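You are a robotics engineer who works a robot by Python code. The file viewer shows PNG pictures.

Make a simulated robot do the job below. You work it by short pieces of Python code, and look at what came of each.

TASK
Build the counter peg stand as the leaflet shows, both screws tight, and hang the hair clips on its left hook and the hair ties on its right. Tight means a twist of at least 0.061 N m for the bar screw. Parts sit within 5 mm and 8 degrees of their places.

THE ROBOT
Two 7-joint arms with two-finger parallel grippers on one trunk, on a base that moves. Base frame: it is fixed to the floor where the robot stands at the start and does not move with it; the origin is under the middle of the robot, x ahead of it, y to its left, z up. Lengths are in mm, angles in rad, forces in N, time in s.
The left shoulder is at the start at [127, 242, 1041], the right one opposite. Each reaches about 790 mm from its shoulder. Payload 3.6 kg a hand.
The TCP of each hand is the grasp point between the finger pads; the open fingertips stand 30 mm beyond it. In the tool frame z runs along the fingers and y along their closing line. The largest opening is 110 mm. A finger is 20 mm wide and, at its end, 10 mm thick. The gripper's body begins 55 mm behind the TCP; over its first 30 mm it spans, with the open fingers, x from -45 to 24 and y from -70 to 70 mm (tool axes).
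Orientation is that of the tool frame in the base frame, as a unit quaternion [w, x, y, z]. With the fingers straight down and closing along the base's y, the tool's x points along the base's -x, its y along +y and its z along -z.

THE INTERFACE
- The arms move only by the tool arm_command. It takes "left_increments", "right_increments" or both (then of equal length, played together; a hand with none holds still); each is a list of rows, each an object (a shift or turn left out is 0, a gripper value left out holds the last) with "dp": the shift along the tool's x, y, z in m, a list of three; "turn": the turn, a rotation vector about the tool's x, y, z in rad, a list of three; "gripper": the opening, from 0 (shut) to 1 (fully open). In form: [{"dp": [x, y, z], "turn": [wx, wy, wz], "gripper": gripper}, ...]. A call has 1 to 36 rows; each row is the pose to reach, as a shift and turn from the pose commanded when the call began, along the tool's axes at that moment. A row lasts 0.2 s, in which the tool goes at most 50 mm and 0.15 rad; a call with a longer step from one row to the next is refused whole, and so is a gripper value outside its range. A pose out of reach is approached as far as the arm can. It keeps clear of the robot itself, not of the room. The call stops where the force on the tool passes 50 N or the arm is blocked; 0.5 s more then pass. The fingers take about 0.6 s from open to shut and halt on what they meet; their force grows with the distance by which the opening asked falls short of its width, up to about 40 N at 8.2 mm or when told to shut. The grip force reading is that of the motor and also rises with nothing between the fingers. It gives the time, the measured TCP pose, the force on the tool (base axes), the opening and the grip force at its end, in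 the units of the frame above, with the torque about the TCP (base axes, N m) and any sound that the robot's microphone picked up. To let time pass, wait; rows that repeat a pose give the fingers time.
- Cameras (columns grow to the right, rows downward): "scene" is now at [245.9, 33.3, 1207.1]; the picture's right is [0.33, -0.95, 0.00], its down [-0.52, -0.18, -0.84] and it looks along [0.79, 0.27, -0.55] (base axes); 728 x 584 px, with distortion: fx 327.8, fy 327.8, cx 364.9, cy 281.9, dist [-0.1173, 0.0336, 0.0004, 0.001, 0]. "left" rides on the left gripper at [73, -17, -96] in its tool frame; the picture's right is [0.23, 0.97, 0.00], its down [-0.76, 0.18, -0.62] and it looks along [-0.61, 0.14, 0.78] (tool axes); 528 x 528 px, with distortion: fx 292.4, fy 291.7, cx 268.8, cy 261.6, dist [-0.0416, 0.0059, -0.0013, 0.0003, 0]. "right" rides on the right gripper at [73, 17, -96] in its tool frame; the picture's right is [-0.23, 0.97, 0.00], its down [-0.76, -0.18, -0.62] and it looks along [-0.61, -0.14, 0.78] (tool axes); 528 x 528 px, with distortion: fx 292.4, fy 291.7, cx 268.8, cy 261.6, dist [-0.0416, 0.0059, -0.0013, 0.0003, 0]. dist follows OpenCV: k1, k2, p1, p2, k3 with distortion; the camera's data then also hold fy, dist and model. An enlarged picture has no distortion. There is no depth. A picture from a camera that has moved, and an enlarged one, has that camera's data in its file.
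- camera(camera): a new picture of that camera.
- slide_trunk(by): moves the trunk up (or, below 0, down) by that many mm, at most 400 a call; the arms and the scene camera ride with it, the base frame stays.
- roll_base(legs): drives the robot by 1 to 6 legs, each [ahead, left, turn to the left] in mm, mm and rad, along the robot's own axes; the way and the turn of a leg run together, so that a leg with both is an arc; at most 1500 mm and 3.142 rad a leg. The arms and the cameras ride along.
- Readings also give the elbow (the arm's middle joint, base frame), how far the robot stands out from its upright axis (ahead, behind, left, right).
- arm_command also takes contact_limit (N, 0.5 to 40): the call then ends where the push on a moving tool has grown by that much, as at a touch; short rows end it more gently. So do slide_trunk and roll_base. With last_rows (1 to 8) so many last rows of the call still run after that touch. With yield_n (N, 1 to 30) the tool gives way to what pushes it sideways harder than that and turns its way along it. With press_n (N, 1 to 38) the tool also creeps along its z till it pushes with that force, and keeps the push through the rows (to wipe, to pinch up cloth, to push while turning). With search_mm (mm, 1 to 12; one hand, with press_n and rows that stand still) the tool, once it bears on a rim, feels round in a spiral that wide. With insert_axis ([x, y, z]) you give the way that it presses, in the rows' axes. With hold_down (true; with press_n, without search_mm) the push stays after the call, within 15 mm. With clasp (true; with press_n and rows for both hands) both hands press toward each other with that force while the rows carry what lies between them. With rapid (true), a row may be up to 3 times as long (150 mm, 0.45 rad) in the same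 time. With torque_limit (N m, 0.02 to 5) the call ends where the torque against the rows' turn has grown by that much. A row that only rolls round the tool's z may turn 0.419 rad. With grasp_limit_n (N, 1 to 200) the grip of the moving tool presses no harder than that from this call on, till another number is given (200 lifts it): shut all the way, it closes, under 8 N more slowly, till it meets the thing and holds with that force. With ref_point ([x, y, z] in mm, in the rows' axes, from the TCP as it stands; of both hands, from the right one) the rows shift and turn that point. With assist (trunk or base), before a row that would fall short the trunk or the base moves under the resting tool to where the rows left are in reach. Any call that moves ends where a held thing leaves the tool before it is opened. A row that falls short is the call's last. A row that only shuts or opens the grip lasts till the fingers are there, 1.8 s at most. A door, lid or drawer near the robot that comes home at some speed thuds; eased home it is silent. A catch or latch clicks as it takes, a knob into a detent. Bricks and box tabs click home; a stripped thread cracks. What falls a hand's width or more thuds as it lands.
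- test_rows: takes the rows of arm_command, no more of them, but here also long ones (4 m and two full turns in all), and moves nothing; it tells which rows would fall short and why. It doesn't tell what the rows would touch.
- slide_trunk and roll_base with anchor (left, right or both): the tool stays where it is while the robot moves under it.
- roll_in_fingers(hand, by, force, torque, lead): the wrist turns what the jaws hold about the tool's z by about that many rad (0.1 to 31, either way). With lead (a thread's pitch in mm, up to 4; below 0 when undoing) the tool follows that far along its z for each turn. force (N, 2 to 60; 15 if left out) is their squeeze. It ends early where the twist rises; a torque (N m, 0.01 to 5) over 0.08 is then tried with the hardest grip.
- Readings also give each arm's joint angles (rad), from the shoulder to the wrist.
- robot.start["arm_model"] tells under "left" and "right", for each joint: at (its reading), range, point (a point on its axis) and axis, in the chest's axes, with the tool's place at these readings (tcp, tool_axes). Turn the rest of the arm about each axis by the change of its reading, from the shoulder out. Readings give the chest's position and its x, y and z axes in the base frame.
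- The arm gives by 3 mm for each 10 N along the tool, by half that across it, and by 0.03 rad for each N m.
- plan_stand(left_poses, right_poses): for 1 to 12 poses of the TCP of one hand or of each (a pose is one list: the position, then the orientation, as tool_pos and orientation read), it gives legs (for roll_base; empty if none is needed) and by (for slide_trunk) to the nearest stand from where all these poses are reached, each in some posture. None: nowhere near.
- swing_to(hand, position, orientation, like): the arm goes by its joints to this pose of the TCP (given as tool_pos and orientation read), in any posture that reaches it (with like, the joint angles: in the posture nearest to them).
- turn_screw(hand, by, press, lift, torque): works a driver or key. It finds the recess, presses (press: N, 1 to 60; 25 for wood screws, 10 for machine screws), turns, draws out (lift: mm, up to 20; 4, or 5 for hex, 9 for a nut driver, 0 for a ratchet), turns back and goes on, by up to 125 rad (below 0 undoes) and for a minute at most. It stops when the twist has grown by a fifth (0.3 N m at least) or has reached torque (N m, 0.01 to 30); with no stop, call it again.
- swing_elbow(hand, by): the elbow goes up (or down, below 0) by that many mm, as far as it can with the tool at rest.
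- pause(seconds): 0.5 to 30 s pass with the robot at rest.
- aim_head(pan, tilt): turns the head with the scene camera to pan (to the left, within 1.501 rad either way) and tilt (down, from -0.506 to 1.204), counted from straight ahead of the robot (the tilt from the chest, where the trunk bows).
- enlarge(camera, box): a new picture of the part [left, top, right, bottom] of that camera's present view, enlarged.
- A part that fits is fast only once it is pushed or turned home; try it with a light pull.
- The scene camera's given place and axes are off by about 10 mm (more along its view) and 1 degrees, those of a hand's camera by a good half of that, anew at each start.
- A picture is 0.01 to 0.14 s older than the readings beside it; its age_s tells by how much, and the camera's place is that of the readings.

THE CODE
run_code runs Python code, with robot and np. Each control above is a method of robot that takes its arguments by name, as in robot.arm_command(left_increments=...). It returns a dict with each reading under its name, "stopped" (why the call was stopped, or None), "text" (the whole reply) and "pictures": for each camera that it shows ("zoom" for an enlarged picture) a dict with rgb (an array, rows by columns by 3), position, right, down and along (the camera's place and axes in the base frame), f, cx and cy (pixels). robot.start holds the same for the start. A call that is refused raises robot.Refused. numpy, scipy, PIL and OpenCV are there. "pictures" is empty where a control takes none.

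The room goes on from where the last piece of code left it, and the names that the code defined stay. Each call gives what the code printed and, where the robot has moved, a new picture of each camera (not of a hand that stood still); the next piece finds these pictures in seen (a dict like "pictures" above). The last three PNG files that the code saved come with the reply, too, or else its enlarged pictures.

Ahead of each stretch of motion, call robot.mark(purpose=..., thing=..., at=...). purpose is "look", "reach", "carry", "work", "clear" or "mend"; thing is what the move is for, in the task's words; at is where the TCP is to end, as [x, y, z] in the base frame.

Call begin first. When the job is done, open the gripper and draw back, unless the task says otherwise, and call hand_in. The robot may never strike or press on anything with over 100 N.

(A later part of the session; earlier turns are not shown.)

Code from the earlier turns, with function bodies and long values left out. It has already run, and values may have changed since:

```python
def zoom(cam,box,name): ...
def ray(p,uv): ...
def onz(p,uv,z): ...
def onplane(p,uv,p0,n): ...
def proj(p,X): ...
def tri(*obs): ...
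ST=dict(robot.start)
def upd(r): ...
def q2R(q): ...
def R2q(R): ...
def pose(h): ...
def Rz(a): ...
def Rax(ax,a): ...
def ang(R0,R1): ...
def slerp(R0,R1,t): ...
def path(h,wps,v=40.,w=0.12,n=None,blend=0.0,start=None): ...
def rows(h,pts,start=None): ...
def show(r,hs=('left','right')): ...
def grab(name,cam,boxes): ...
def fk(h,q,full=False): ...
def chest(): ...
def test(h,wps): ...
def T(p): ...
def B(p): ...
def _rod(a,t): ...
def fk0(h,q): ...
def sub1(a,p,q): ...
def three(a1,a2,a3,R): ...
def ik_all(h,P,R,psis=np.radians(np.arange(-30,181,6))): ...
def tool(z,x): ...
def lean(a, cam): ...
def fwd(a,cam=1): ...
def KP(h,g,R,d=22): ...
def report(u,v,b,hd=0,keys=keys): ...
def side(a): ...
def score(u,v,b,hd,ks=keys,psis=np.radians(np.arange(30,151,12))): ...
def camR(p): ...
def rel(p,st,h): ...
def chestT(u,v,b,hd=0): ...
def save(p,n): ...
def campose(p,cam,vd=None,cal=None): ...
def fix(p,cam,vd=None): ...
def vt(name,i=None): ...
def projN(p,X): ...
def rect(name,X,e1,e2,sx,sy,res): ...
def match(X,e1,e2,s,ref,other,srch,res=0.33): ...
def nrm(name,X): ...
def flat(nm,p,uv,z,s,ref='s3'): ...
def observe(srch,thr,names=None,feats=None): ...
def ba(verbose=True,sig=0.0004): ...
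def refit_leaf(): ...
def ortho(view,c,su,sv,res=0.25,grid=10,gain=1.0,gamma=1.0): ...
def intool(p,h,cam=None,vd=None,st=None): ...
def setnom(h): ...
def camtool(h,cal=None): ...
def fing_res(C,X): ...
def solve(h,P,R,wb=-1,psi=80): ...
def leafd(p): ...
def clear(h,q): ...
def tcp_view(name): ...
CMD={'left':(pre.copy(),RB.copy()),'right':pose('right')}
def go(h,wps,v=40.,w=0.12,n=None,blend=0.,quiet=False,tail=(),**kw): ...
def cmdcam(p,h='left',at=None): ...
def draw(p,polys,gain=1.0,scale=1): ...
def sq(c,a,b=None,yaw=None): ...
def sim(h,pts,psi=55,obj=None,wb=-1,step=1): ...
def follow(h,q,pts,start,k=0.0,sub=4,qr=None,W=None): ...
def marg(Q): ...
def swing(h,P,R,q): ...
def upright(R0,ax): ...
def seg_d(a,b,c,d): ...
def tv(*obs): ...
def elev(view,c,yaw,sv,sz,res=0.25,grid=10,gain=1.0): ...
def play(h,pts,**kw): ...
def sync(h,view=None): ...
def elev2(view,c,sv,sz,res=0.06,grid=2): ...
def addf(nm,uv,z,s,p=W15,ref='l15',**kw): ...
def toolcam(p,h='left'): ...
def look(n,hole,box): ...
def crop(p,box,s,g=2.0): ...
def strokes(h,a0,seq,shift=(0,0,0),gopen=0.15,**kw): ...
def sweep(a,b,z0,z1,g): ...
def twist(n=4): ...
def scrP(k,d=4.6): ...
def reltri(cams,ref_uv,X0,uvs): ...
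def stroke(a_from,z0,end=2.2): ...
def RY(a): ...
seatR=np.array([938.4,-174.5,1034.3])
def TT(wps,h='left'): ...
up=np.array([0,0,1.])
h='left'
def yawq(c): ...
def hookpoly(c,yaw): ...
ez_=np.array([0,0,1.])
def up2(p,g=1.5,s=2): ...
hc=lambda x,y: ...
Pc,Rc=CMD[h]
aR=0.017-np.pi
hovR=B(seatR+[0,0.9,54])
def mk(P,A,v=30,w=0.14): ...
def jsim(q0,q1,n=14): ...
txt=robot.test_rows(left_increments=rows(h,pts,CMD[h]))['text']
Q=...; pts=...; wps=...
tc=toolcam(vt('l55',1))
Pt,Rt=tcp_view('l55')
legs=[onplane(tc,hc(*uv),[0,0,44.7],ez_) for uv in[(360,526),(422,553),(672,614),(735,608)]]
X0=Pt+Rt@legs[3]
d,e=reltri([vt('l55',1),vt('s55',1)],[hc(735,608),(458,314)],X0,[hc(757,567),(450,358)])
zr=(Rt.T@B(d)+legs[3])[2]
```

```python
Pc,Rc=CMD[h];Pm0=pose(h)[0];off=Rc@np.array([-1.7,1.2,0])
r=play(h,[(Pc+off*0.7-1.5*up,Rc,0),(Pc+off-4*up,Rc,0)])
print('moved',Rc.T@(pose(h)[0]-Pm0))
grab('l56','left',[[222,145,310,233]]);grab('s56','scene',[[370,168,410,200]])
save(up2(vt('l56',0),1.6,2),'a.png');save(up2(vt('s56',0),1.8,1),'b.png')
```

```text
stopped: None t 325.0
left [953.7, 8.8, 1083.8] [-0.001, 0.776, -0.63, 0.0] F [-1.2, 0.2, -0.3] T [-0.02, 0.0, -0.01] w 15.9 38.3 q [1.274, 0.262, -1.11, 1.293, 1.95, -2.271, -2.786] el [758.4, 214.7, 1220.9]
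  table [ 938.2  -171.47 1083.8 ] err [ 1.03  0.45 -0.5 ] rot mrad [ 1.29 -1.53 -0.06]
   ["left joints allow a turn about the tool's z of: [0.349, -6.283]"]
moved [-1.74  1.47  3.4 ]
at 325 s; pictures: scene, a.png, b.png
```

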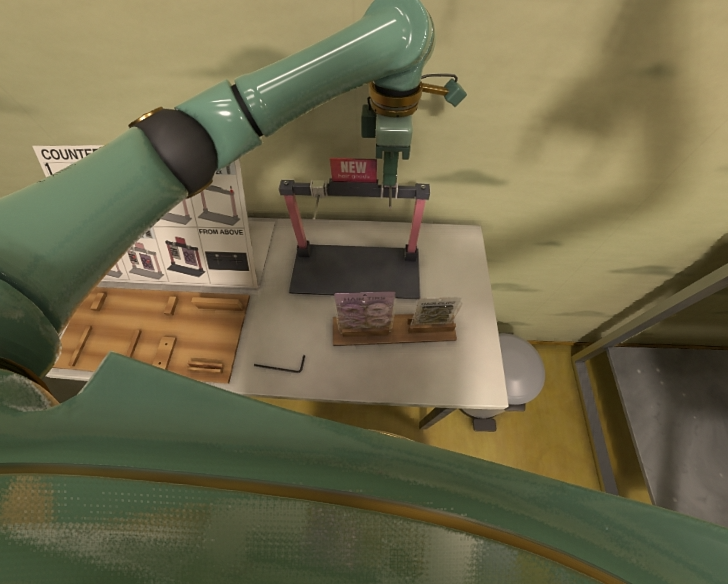

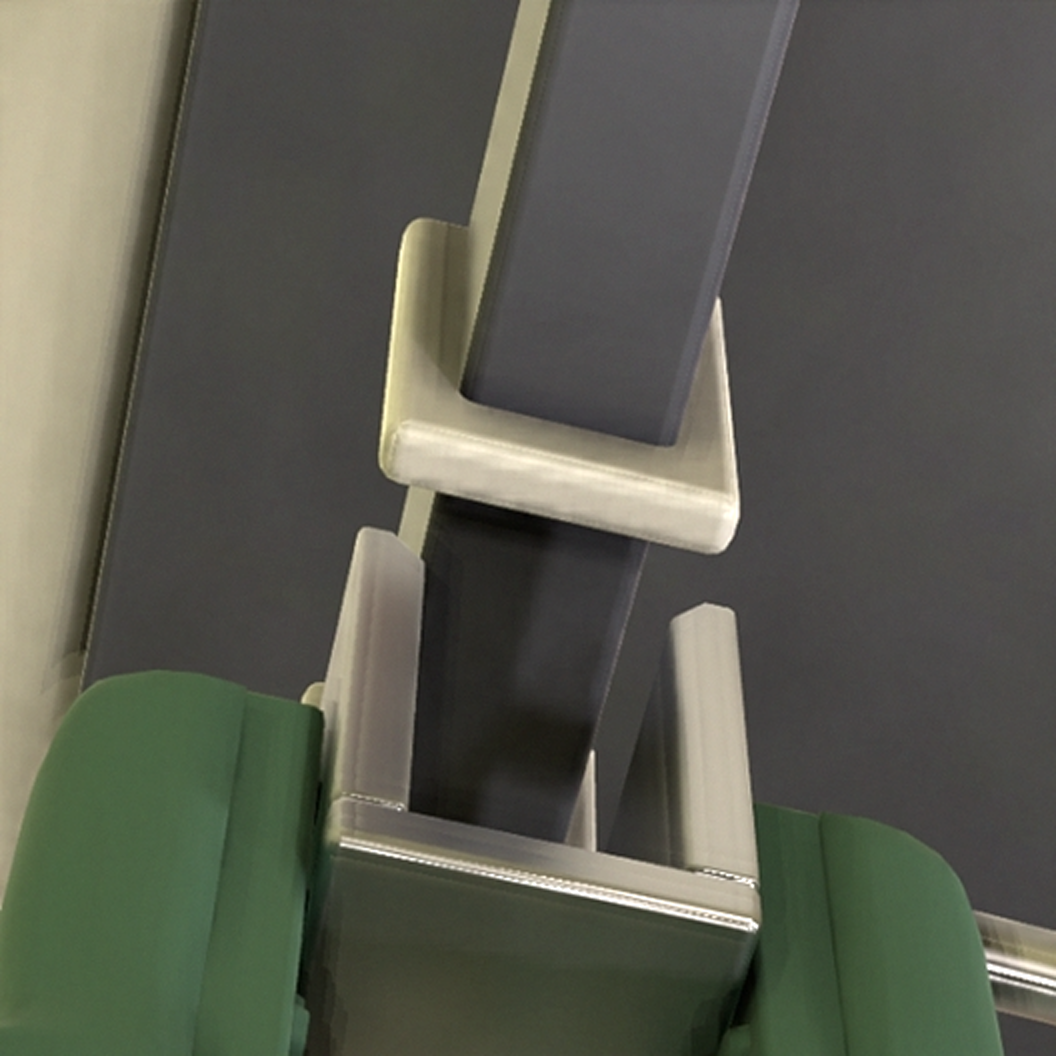

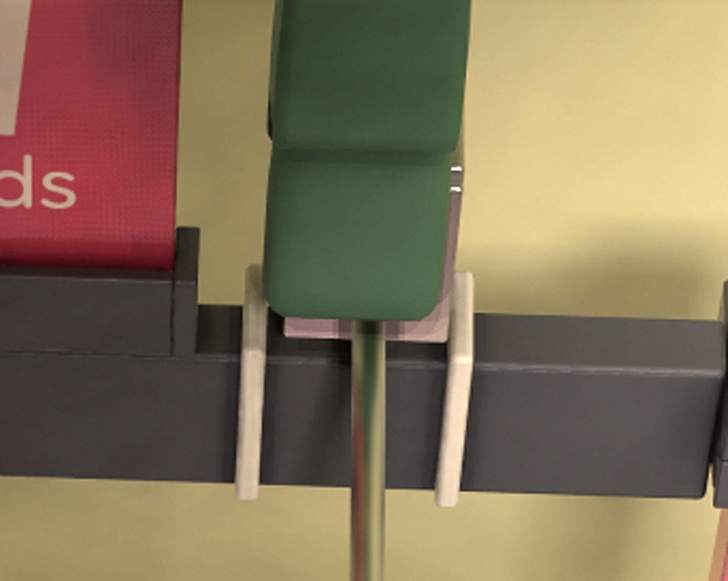

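```python
Pc,Rc=CMD[h];Pm0=pose(h)[0];off=Rc@np.array([0,-0.6,0])
pts=[(Pc+off*min(1,z/12)-z*up,Rc,0) for z in(3,6,9,13,18,23,27,29,30.5,32)]
r=play(h,pts,contact_limit=5);print('moved',Rc.T@(pose(h)[0]-Pm0))
grab('l57','left',[[222,145,310,233]]);grab('s57','scene',[[355,160,435,224]])
save(up2(vt('l57',0),1.6,1),'a.png');save(up2(vt('s57',0),1.8,1),'b.png')
```

```text
stopped: None t 327.3
left [954.9, 8.2, 1053.9] [-0.001, 0.776, -0.63, 0.001] F [0.1, 0.8, 3.9] T [-0.04, 0.02, -0.02] w 15.9 38.6 q [1.19, 0.237, -1.068, 1.253, 1.822, -2.22, -2.864] el [750.5, 206.5, 1199.9]
  table [ 939.26 -172.29 1053.9 ] err [ 1.49 -0.38  1.6 ] rot mrad [-0.24 -2.82 -0.06]
   ["left joints allow a turn about the tool's z of: [0.175, -6.109]"]
moved [ 0.83 -1.05 29.9 ]
at 327 s; pictures: scene, left, a.png, b.png
```

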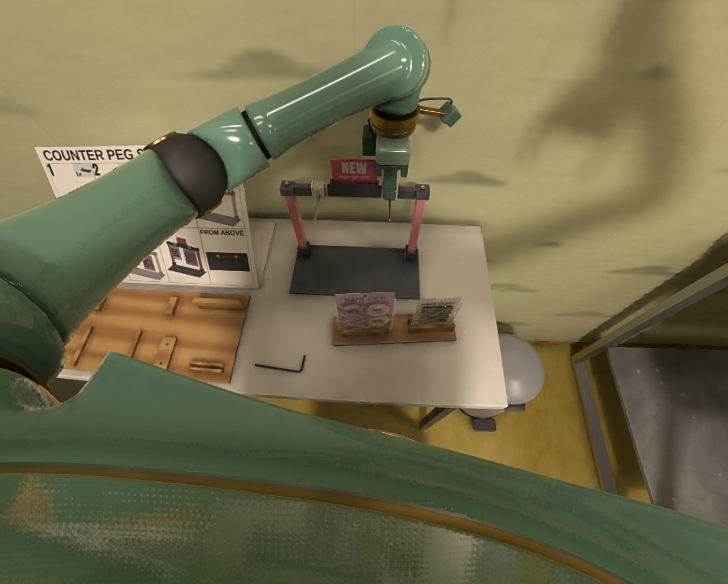

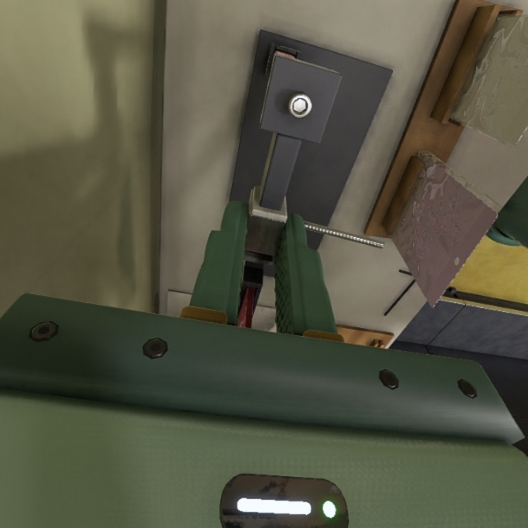

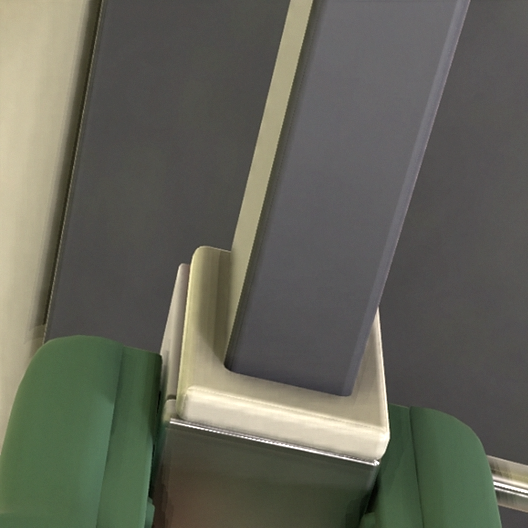

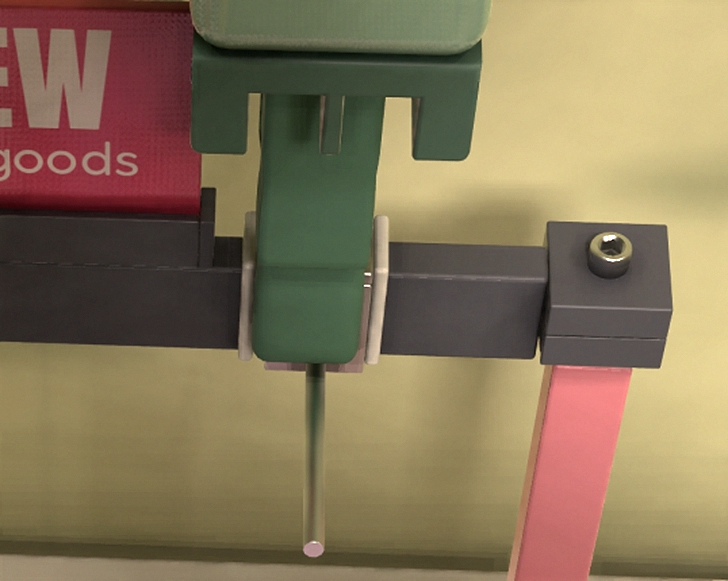

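```python
Pc,Rc=CMD[h]
robot.mark(purpose='clear',thing='right hook',at=[float(x) for x in Pc+38*up])
r=play(h,[(Pc+1*up,Rc,0.26),(Pc+1.5*up,Rc,0.26),(Pc+8*up,Rc,0.26),(Pc+22*up,Rc,0.26),(Pc+38*up,Rc,0.26)])
grab('s58','scene',[[355,160,435,224],[280,160,360,224],[325,283,405,347],[398,283,478,347]]);grab('l58','left',[[220,130,400,310],[400,0,528,140],[370,130,520,290]])
save(up2(vt('s58',0),1.8,1),'a.png');save(up2(vt('s58',3),1.6,1),'b.png');save(up2(vt('l58',1),1.3,2),'c.png')
```

```text
stopped: None t 328.9
left [953.7, 8.8, 1088.9] [0.001, 0.777, -0.63, -0.002] F [-0.3, -0.1, -0.2] T [0.04, 0.0, -0.05] w 29.1 0.0 q [1.265, 0.25, -1.084, 1.276, 1.951, -2.295, -2.784] el [756.0, 211.0, 1220.0]
  table [ 938.2  -171.47 1088.9 ] err [ 0.43  0.44 -1.4 ] rot mrad [1.77 4.1  1.2 ]
   ["left joints allow a turn about the tool's z of: [0.349, -6.283]"]
at 329 s; pictures: scene, left, a.png, b.png, c.png
```

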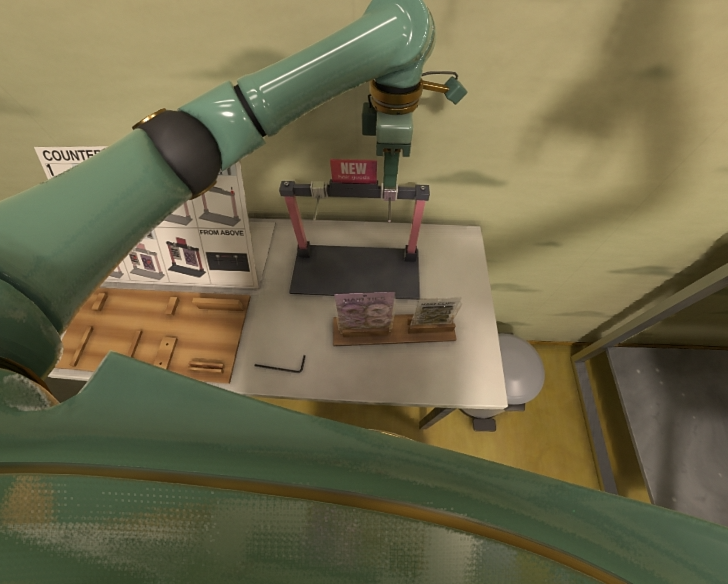

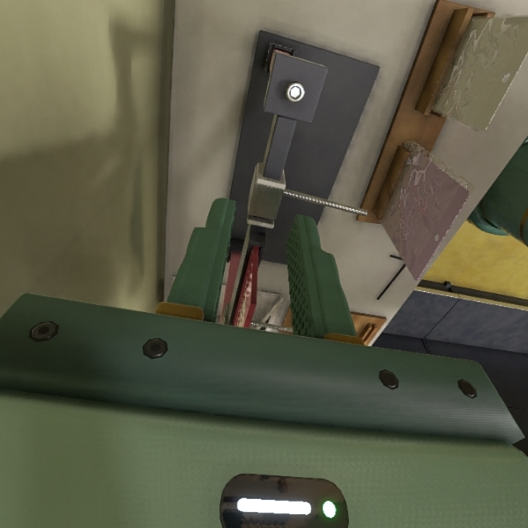

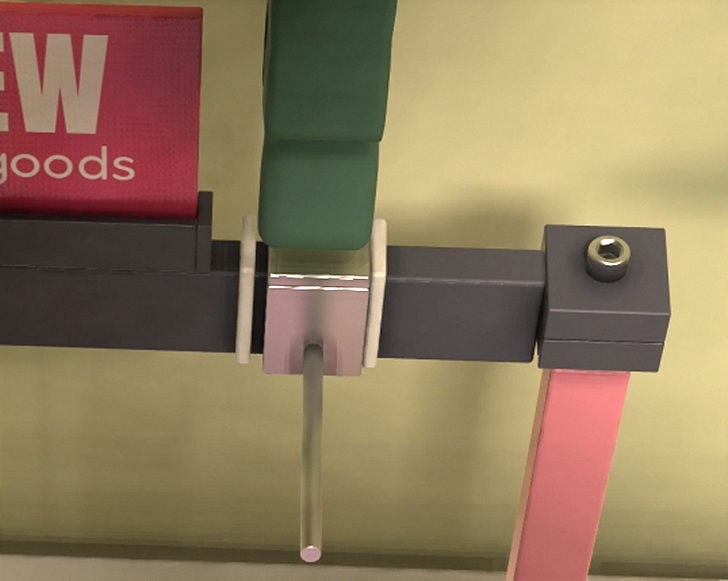

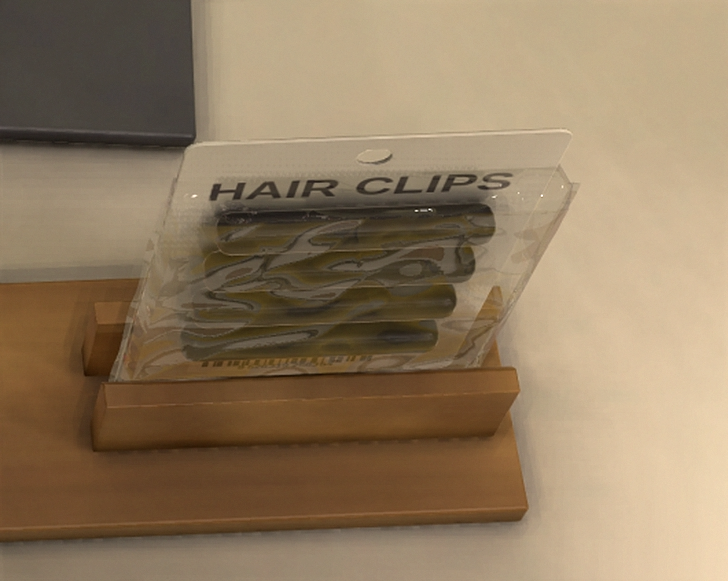

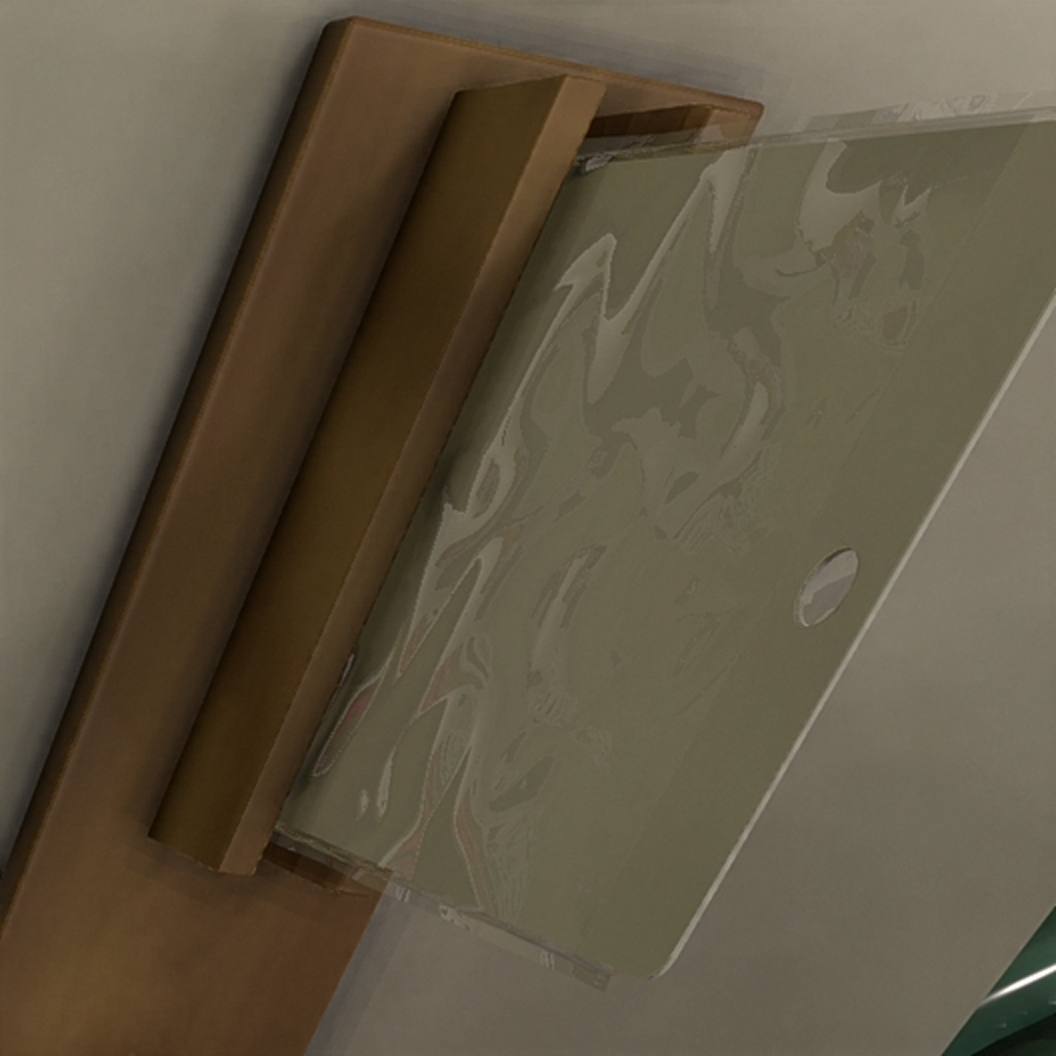

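```python
print('clips hole',tv(('l58',1,hc(826,587)),('s58',3,(374,156))))
print('clips TL',tv(('l58',1,hc(658,987)),('s58',3,(187,142))))
print('sleeve TL',tv(('l58',1,hc(606,990)),('s58',3,(174,178))))
save(up2(vt('l54',0),1.3,2),'a.png');save(up2(vt('l58',2),1.4,2),'b.png');save(up2(vt('s58',2),1.6,1),'c.png')
```

```text
clips hole (array([ 777.29, -271.77,  932.56]), [1.02, 1.02])
clips TL (array([ 773.24, -234.24,  941.67]), [1.03, 1.03])
sleeve TL (array([ 770.86, -232.44,  931.1 ]), [1.7, 1.7])
at 329 s; pictures: a.png, b.png, c.png
```

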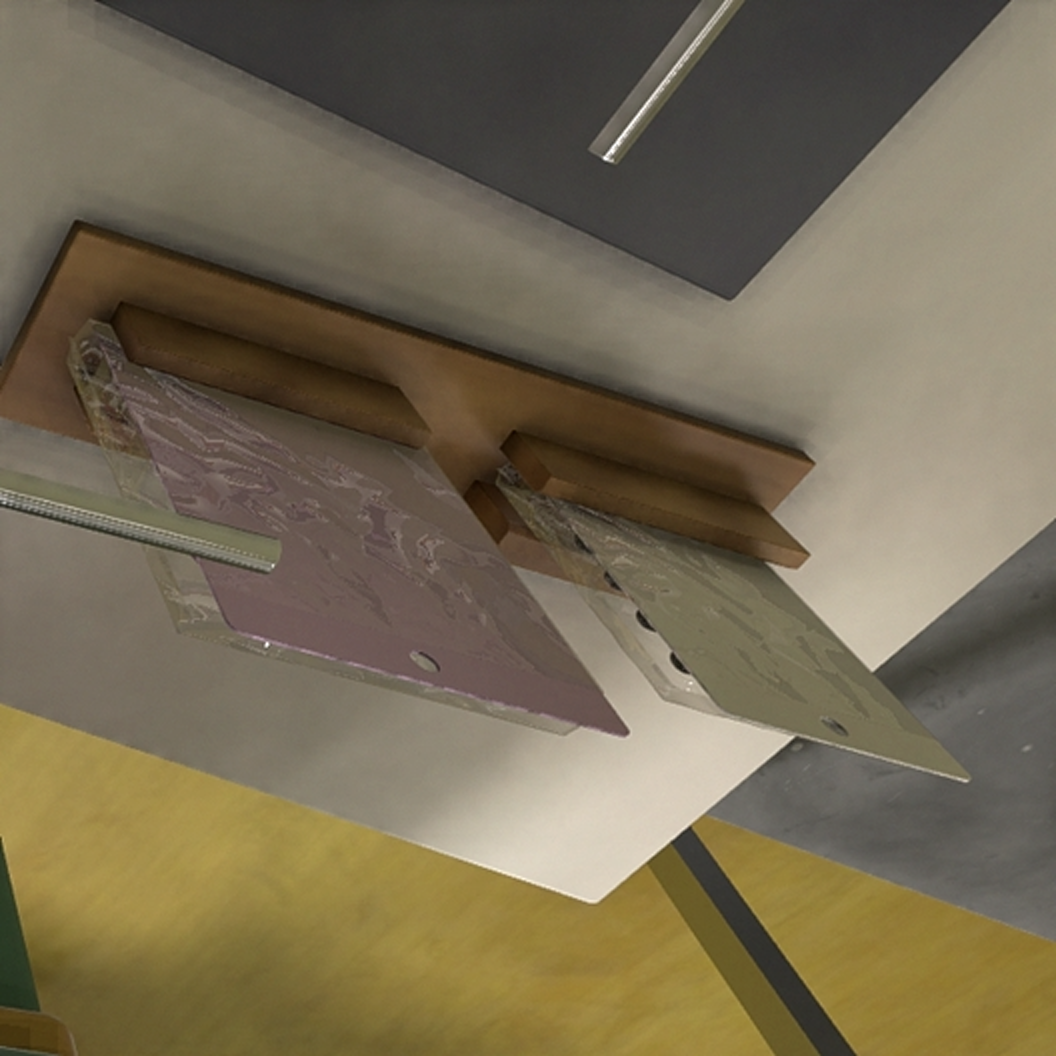

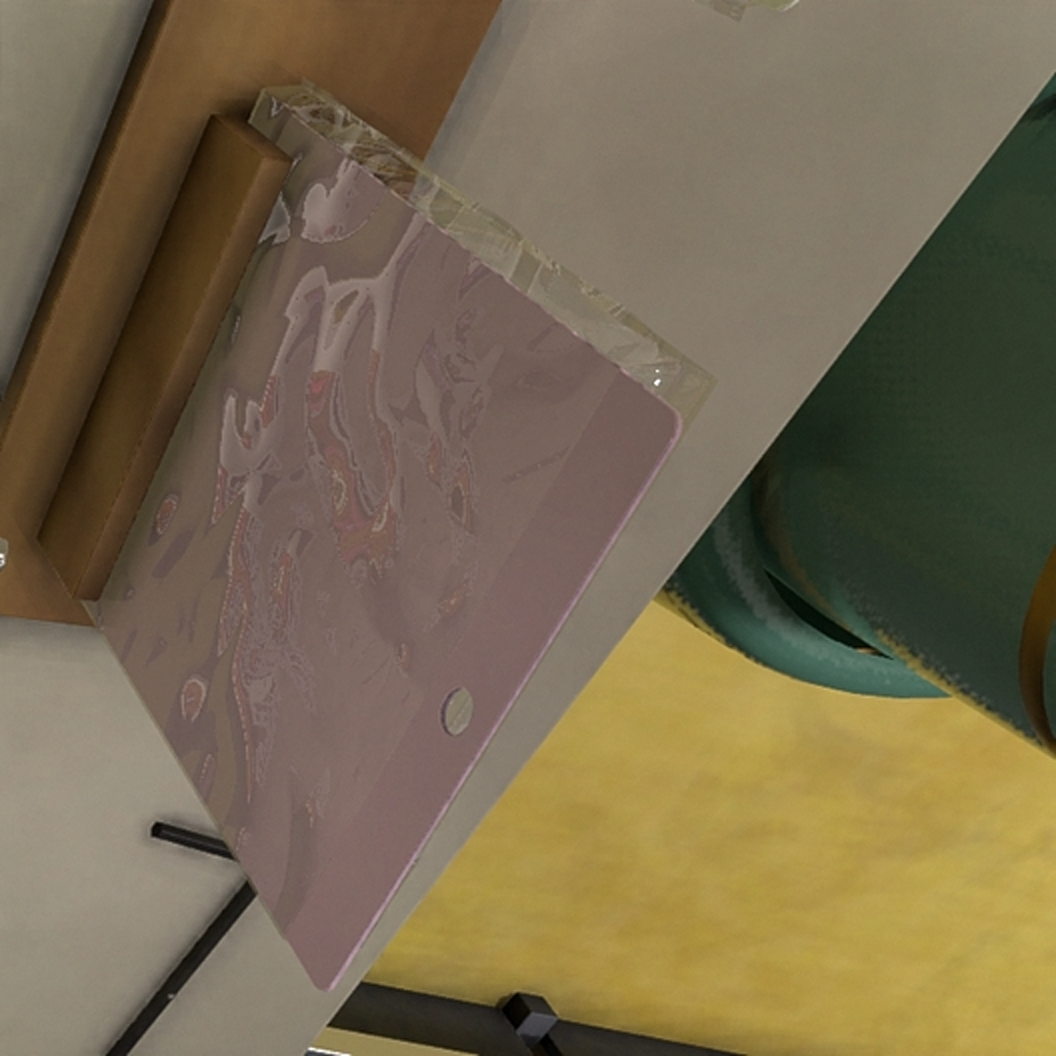

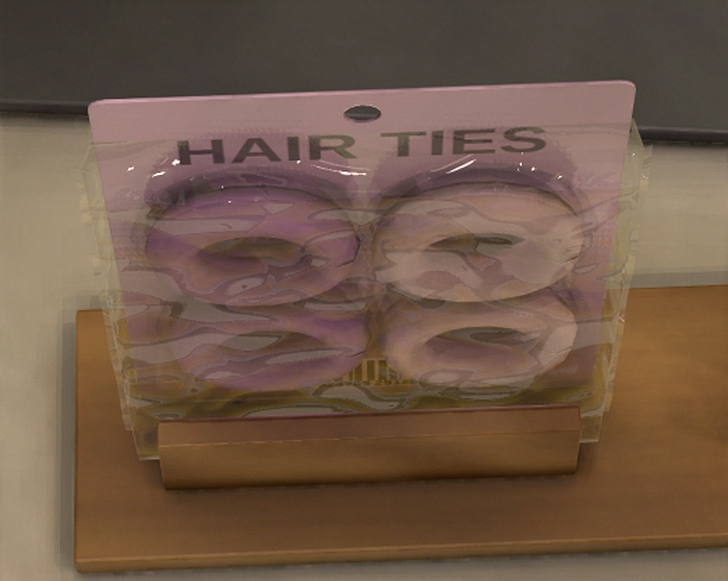

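```python
print('clips hole',tv(('l58',1,hc(826,587)),('s58',3,(374,156)),('l54',0,hc(832,726))))
print('clips TL',tv(('l58',1,hc(658,987)),('s58',3,(187,142)),('l54',0,hc(728,714))))
print('clips TR',tv(('s58',3,(575,127)),('l54',0,hc(974,783))))
print('clips bag front TL',tv(('s58',3,(160,205)),('l54',0,hc(664,700))))
print('ties hole',tv(('l58',2,hc(457,711)),('s58',2,(362,113)),('l54',0,hc(425,661))))
print('ties TL',tv(('l58',2,hc(326,997)),('s58',2,(86,100)),('l54',0,hc(229,629))))
print('ties TR',tv(('l58',2,hc(688,414)),('s58',2,(637,79)),('l54',0,hc(633,739))))
print('ties bag front TR',tv(('l58',2,hc(717,379)),('s58',2,(652,146)),('l54',0,hc(570,736))))
print('ties bag back top R',tv(('l58',2,hc(620,365)),('s58',2,(632,120))))
print('left peg tip',tv(('l54',0,hc(603,156)),('s58',1,(322,536))))
save(up2(vt('l58',0),1.4,2),'a.png');save(up2(vt('s58',1),1.6,1),'b.png')
print('left peg tip l51',tv(('l51',0,(107,92)),('s51',0,(322,536))))
```

```text
clips hole (array([ 776.81, -271.68,  932.79]), [1.14, 1.07, 0.73])
clips TL (array([ 772.93, -234.19,  941.87]), [1.11, 1.03, 0.47])
clips TR (array([ 780.61, -309.11,  941.69]), [0.74, 0.74])
clips bag front TL (array([ 764.58, -231.07,  930.02]), [0.64, 0.64])
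ties hole (array([ 764.79, -142.02,  958.43]), [1.32, 1.12, 0.57])
ties TL (array([759.28, -92.27, 966.66]), [0.84, 1.09, 0.87])
ties TR (array([ 770.14, -192.01,  966.38]), [0.96, 0.96, 0.98])
ties bag front TR (array([ 760.33, -194.13,  954.95]), [0.66, 3.41, 3.34])
ties bag back top R (array([ 770.86, -192.13,  950.38]), [1.01, 1.01])
left peg tip (array([ 871.23,  -50.47, 1019.65]), [0.7, 0.7])
left peg tip l51 (array([ 870.42,  -51.07, 1020.7 ]), [0.13, 0.13])
at 329 s; pictures: a.png, b.png
```

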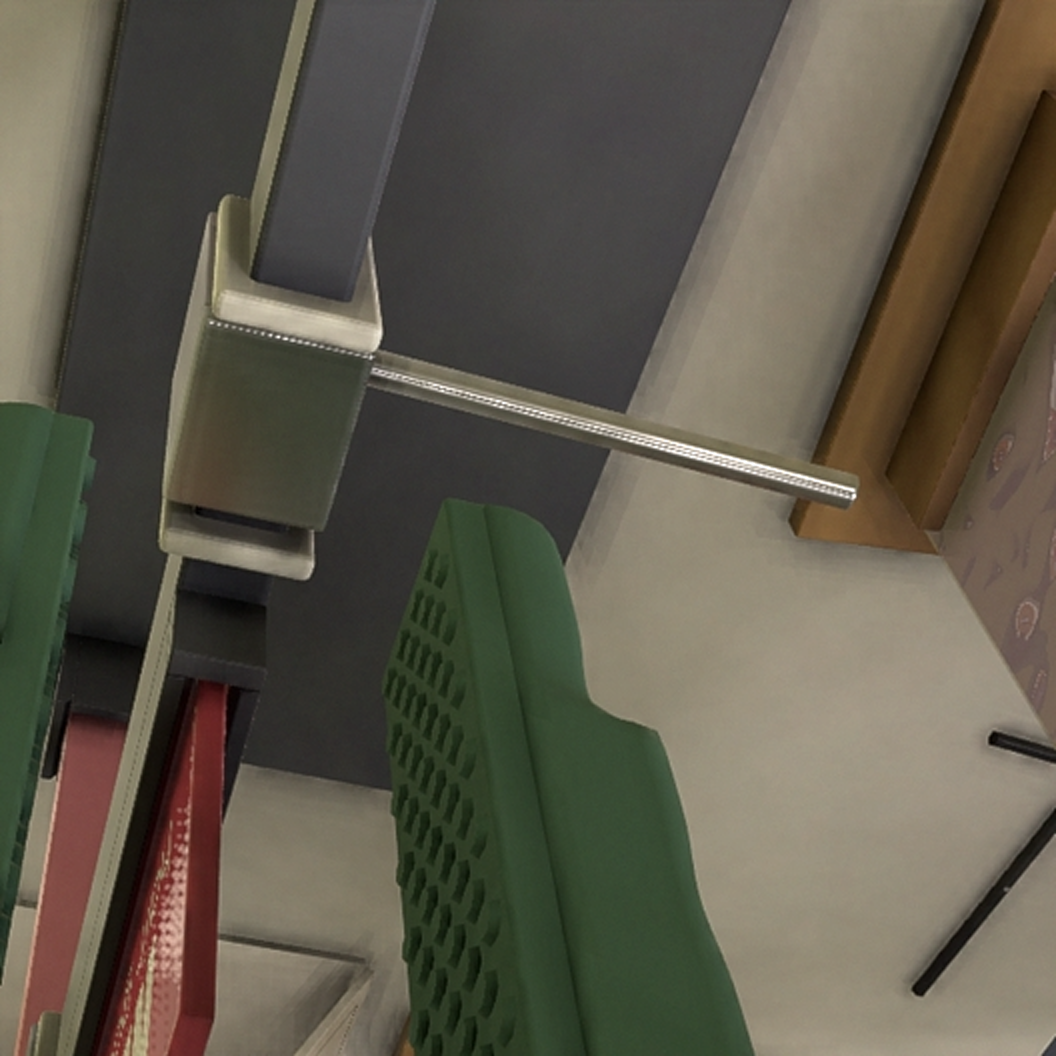

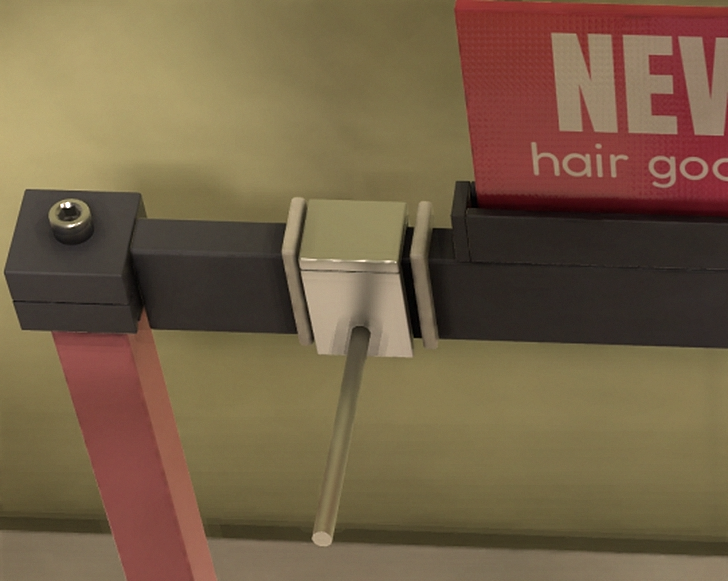

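```python
print('right peg tip',tv(('l58',0,hc(853,490)),('s58',0,(310,553))))
print('right peg root',tv(('l58',0,hc(374,368)),('s58',0,(313,357))))
CL=dict(hole=np.array([776.8,-271.7,932.9]),top=941.6,yaw=0.103);TI=dict(hole=np.array([764.7,-142.1,958.4]),top=966.4,yaw=0.107)
def gripP(c,side=1,d=17,deep=12.5): return np.array([*(c['hole'][:2]+side*d*np.array([-np.sin(c['yaw']),np.cos(c['yaw'])])),c['top']-deep+30])
gC=gripP(CL);gT=gripP(TI);print(gC,gT)
chain=[([880,-200,1085],aR),(gC+[0,0,40],CL['yaw']-np.pi),(gC,CL['yaw']-np.pi),(gC+[0,0,45],CL['yaw']-np.pi),([830,-170,1040],aR),([845,-34,1047],aR),([900,-33,1045],aR),([900,-33,1085],aR),(gT+[0,0,40],TI['yaw']-np.pi),(gT,TI['yaw']-np.pi),(gT+[0,0,45],TI['yaw']-np.pi),([850,-158,1047],aR),([902,-157,1045],aR),([902,-157,1085],aR)]
ch=[(B(p),RY(a),None) for p,a in chain]
Q=follow(h,ST['left_joint angles'],ch,CMD[h],sub=12)
for q,(p,a) in zip(Q,chain): print(np.round(p),np.round(q,2))
TT([(p,R) for p,R,g in ch])
for psi in(30,45,60,75): print(psi,np.round(solve(h,B([900,-33,1045]),RY(aR),-1,psi),2))
```

```text
right peg tip (array([ 874.25, -176.13, 1021.77]), [0.89, 0.89])
right peg root (array([ 928.6 , -175.13, 1018.22]), [0.95, 0.95])
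[ 775.05 -254.79  959.1 ] [ 762.88 -125.2   983.9 ]
[ 880 -200 1085] [ 1.25  0.26 -1.17  1.49  2.01 -2.29 -2.56]
[ 775. -255.  999.] [ 1.06  0.14 -1.32  1.63  1.77 -2.17 -2.29]
[ 775. -255.  959.] [ 0.97  0.13 -1.32  1.57  1.63 -2.09 -2.39]
[ 775. -255. 1004.] [ 1.07  0.14 -1.32  1.64  1.79 -2.18 -2.28]
[ 830 -170 1040] [ 1.12  0.38 -1.22  1.75  1.93 -2.23 -2.47]
[ 845  -34 1047] [ 1.02  0.77 -1.07  1.95  1.98 -2.2  -2.69]
[ 900  -33 1045] [ 1.05  0.69 -1.02  1.72  1.94 -2.21 -2.86]
[ 900  -33 1085] [ 1.16  0.71 -1.06  1.74  2.08 -2.28 -2.77]
[ 763. -125. 1024.] [ 1.05  0.56 -1.29  2.08  1.9  -2.2  -2.23]
[ 763. -125.  984.] [ 0.94  0.54 -1.27  2.02  1.75 -2.14 -2.33]
[ 763. -125. 1029.] [ 1.07  0.56 -1.29  2.08  1.92 -2.2  -2.22]
[ 850 -158 1047] [ 1.14  0.41 -1.19  1.71  1.94 -2.24 -2.53]
[ 902 -157 1045] [ 1.14  0.34 -1.12  1.48  1.88 -2.23 -2.73]
[ 902 -157 1085] [ 1.24  0.36 -1.14  1.51  2.02 -2.29 -2.65]
every row is in reach
Traceback (most recent call last):
  File "code138", line 12, in <module>
    for psi in(30,45,60,75): print(psi,np.round(solve(h,B([900,-33,1045]),RY(aR),-1,psi),2))
                                       ~~~~~~~~^^^^^^^^^^^^^^^^^^^^^^^^^^^^^^^^^^^^^^^^^^^^
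TypeError: unsupported operand type(s) for *: 'NoneType' and 'float'
at 329 s; pictures: scene
```

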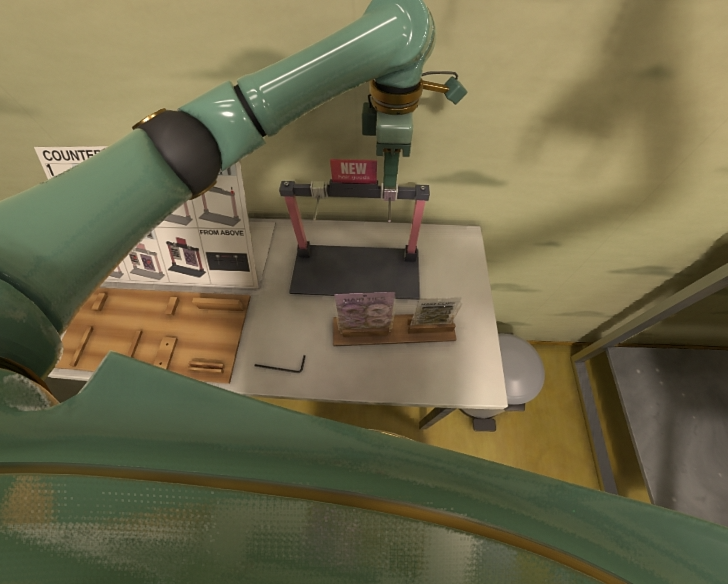

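```python
RC=RY(CL['yaw']-np.pi)
wps=[(B([860,-215,1078]),RY(aR+0.03),0.22),(B(gC+[5,2,55]),RC,0.18),(B(gC+[0,0,20]),RC,0.18)]
pts=path(h,wps,30,0.12,None,1.0,start=CMD[h]);Q=follow(h,ST['left_joint angles'],pts,CMD[h]);print(len(pts),marg(Q),np.round(Q[-1],2))
txt=robot.test_rows(left_increments=rows(h,pts,CMD[h]))['text'];print(txt)
if txt.startswith('every'):
    robot.mark(purpose='reach',thing='hair clips',at=[float(x) for x in B(gC)])
    r=play(h,pts)
    grab('l59','left',[[190,90,370,270]]);grab('s59','scene',[[398,270,478,334]])
    def cardpoly(c,w):
        e=np.array([-np.sin(c['yaw']),np.cos(c['yaw']),0]);m=np.array([*c['hole'][:2],c['top']])
        return [([B(m+e*w/2),B(m-e*w/2),B(m-e*w/2-16*up),B(m+e*w/2-16*up)],(0,255,0)),([B(c['hole']+3.5*(np.cos(t)*e+np.sin(t)*up)) for t in np.linspace(0,6.28,20)],(255,0,0))]
    save(draw(vt('l59',0),cardpoly(CL,75),1.3,2),'a.png');save(draw(vt('s59',0),cardpoly(CL,75),1.5),'b.png')
```

```text
10 (np.float64(0.28), 'row', 0, 'j', 7) [ 1.02  0.13 -1.32  1.6   1.7  -2.13 -2.34]
every row is in reach
stopped: None t 331.4
left [811.4, -102.4, 980.9] [0.002, 0.804, -0.595, 0.0] F [-0.1, -0.6, 0.5] T [0.01, 0.03, 0.0] w 19.9 0.1 q [1.021, 0.138, -1.318, 1.606, 1.707, -2.131, -2.335] el [724.3, 170.9, 1145.8]
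  table [ 777.46 -253.8   980.9 ] err [2.41 0.99 1.8 ] rot mrad [-2.7   2.95  3.59]
   ["left joints allow a turn about the tool's z of: [0.698, -5.411]"]
at 331 s; pictures: scene, left, a.png, b.png
```

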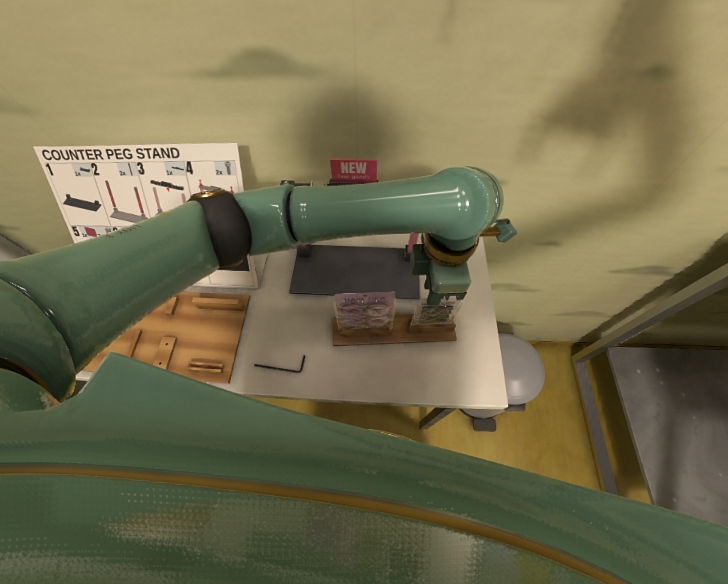

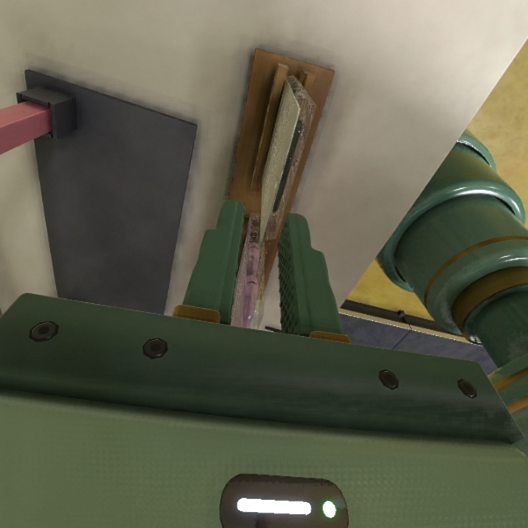

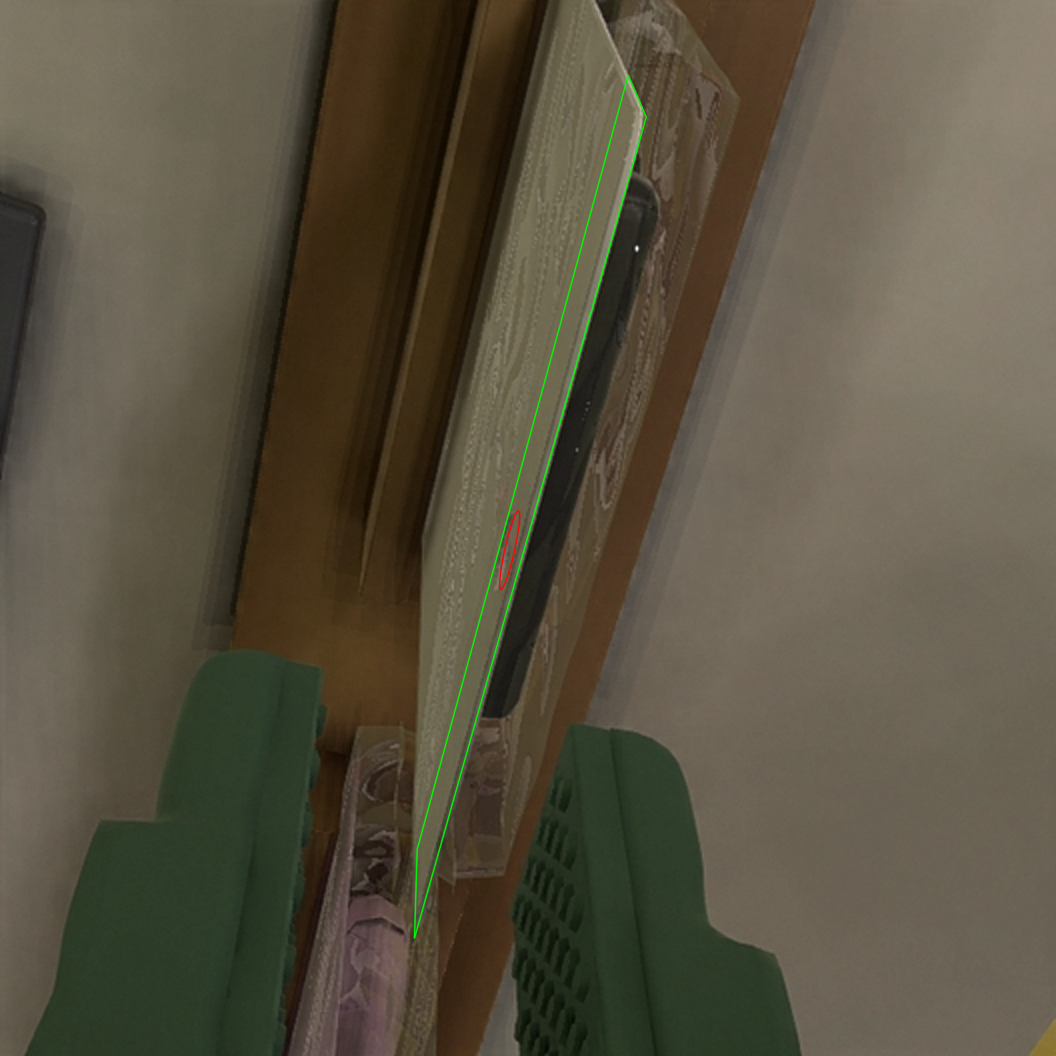

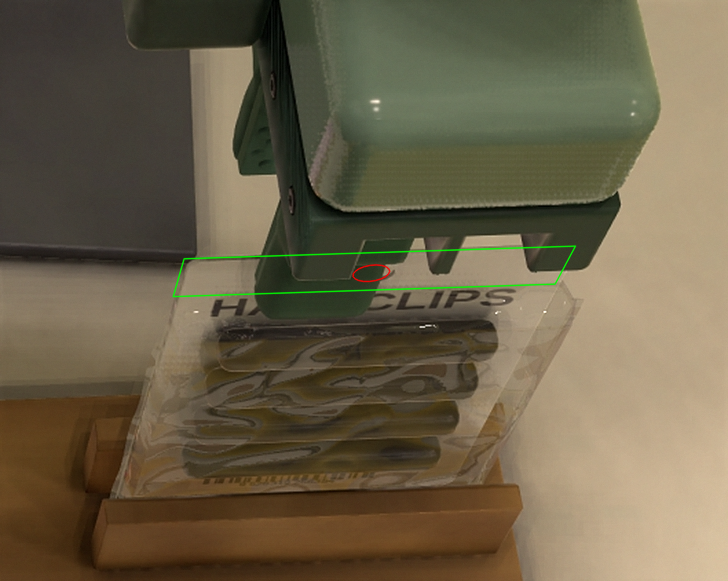

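```python
t=vt('l59',0);Pt,Rt=tcp_view('l59');print(T(Pt),T(pose(h)[0]))
e1=[Rt.T@(onz(t,hc(*uv),941.6)-Pt) for uv in[(639,125),(520,548),(421,905)]];print(np.round(e1,2))
ho=Rt.T@(B(CL['hole'])-Pt);print('hole',ho)
Pc,Rc=CMD[h];dy=np.mean([e[1] for e in e1[1:]]);dz=e1[1][2]-17.7
Pg=Pc+Rc@np.array([ho[0]-17.2,dy*0.8,0])-dz*up;print(dy,dz,T(Pg))
```

```text
[ 778.77 -255.08  979.47] [ 777.46 -253.8   980.9 ]
[[ 53.18   3.41  37.87]
 [ 20.25   3.29  37.87]
 [-17.2    3.3   37.88]]
hole [16.33  3.58 46.57]
3.296840800495095 20.170969855564653 [ 772.34 -254.19  958.93]
at 331 s; pictures: none, as the robot has not moved
```

```python
Pg=Pc+Rc@np.array([ho[0]-17.2,dy*0.9,0])-dz*up
pts=[(Pc+(Pg-Pc)*[0.7,0.7,0.2],Rc,0.18),(Pg+9*up,Rc,0.17),(Pg+3*up,Rc,0.15),(Pg,Rc,0.12),(Pg,Rc,0.06),(Pg,Rc,0.0)]
r=play(h,pts)
grab('l60','left',[[190,60,370,240],[235,130,323,218]]);grab('s60','scene',[[398,270,478,334]])
save(up2(vt('l60',0),1.4,2),'a.png');save(up2(vt('s60',0),1.5,1),'b.png')
```

```text
stopped: None t 333.1
left [806.6, -102.5, 960.4] [0.002, 0.804, -0.595, -0.001] F [-1.2, -0.3, 1.2] T [0.0, 0.05, -0.01] w 0.1 40.4 q [0.979, 0.136, -1.325, 1.585, 1.642, -2.091, -2.375] el [715.4, 174.8, 1131.8]
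  table [ 772.73 -252.99  960.4 ] err [0.72 1.24 1.47] rot mrad [-1.23  4.3   3.59]
   ["left joints allow a turn about the tool's z of: [0.524, -5.411]"]
at 333 s; pictures: scene, left, a.png, b.png
```

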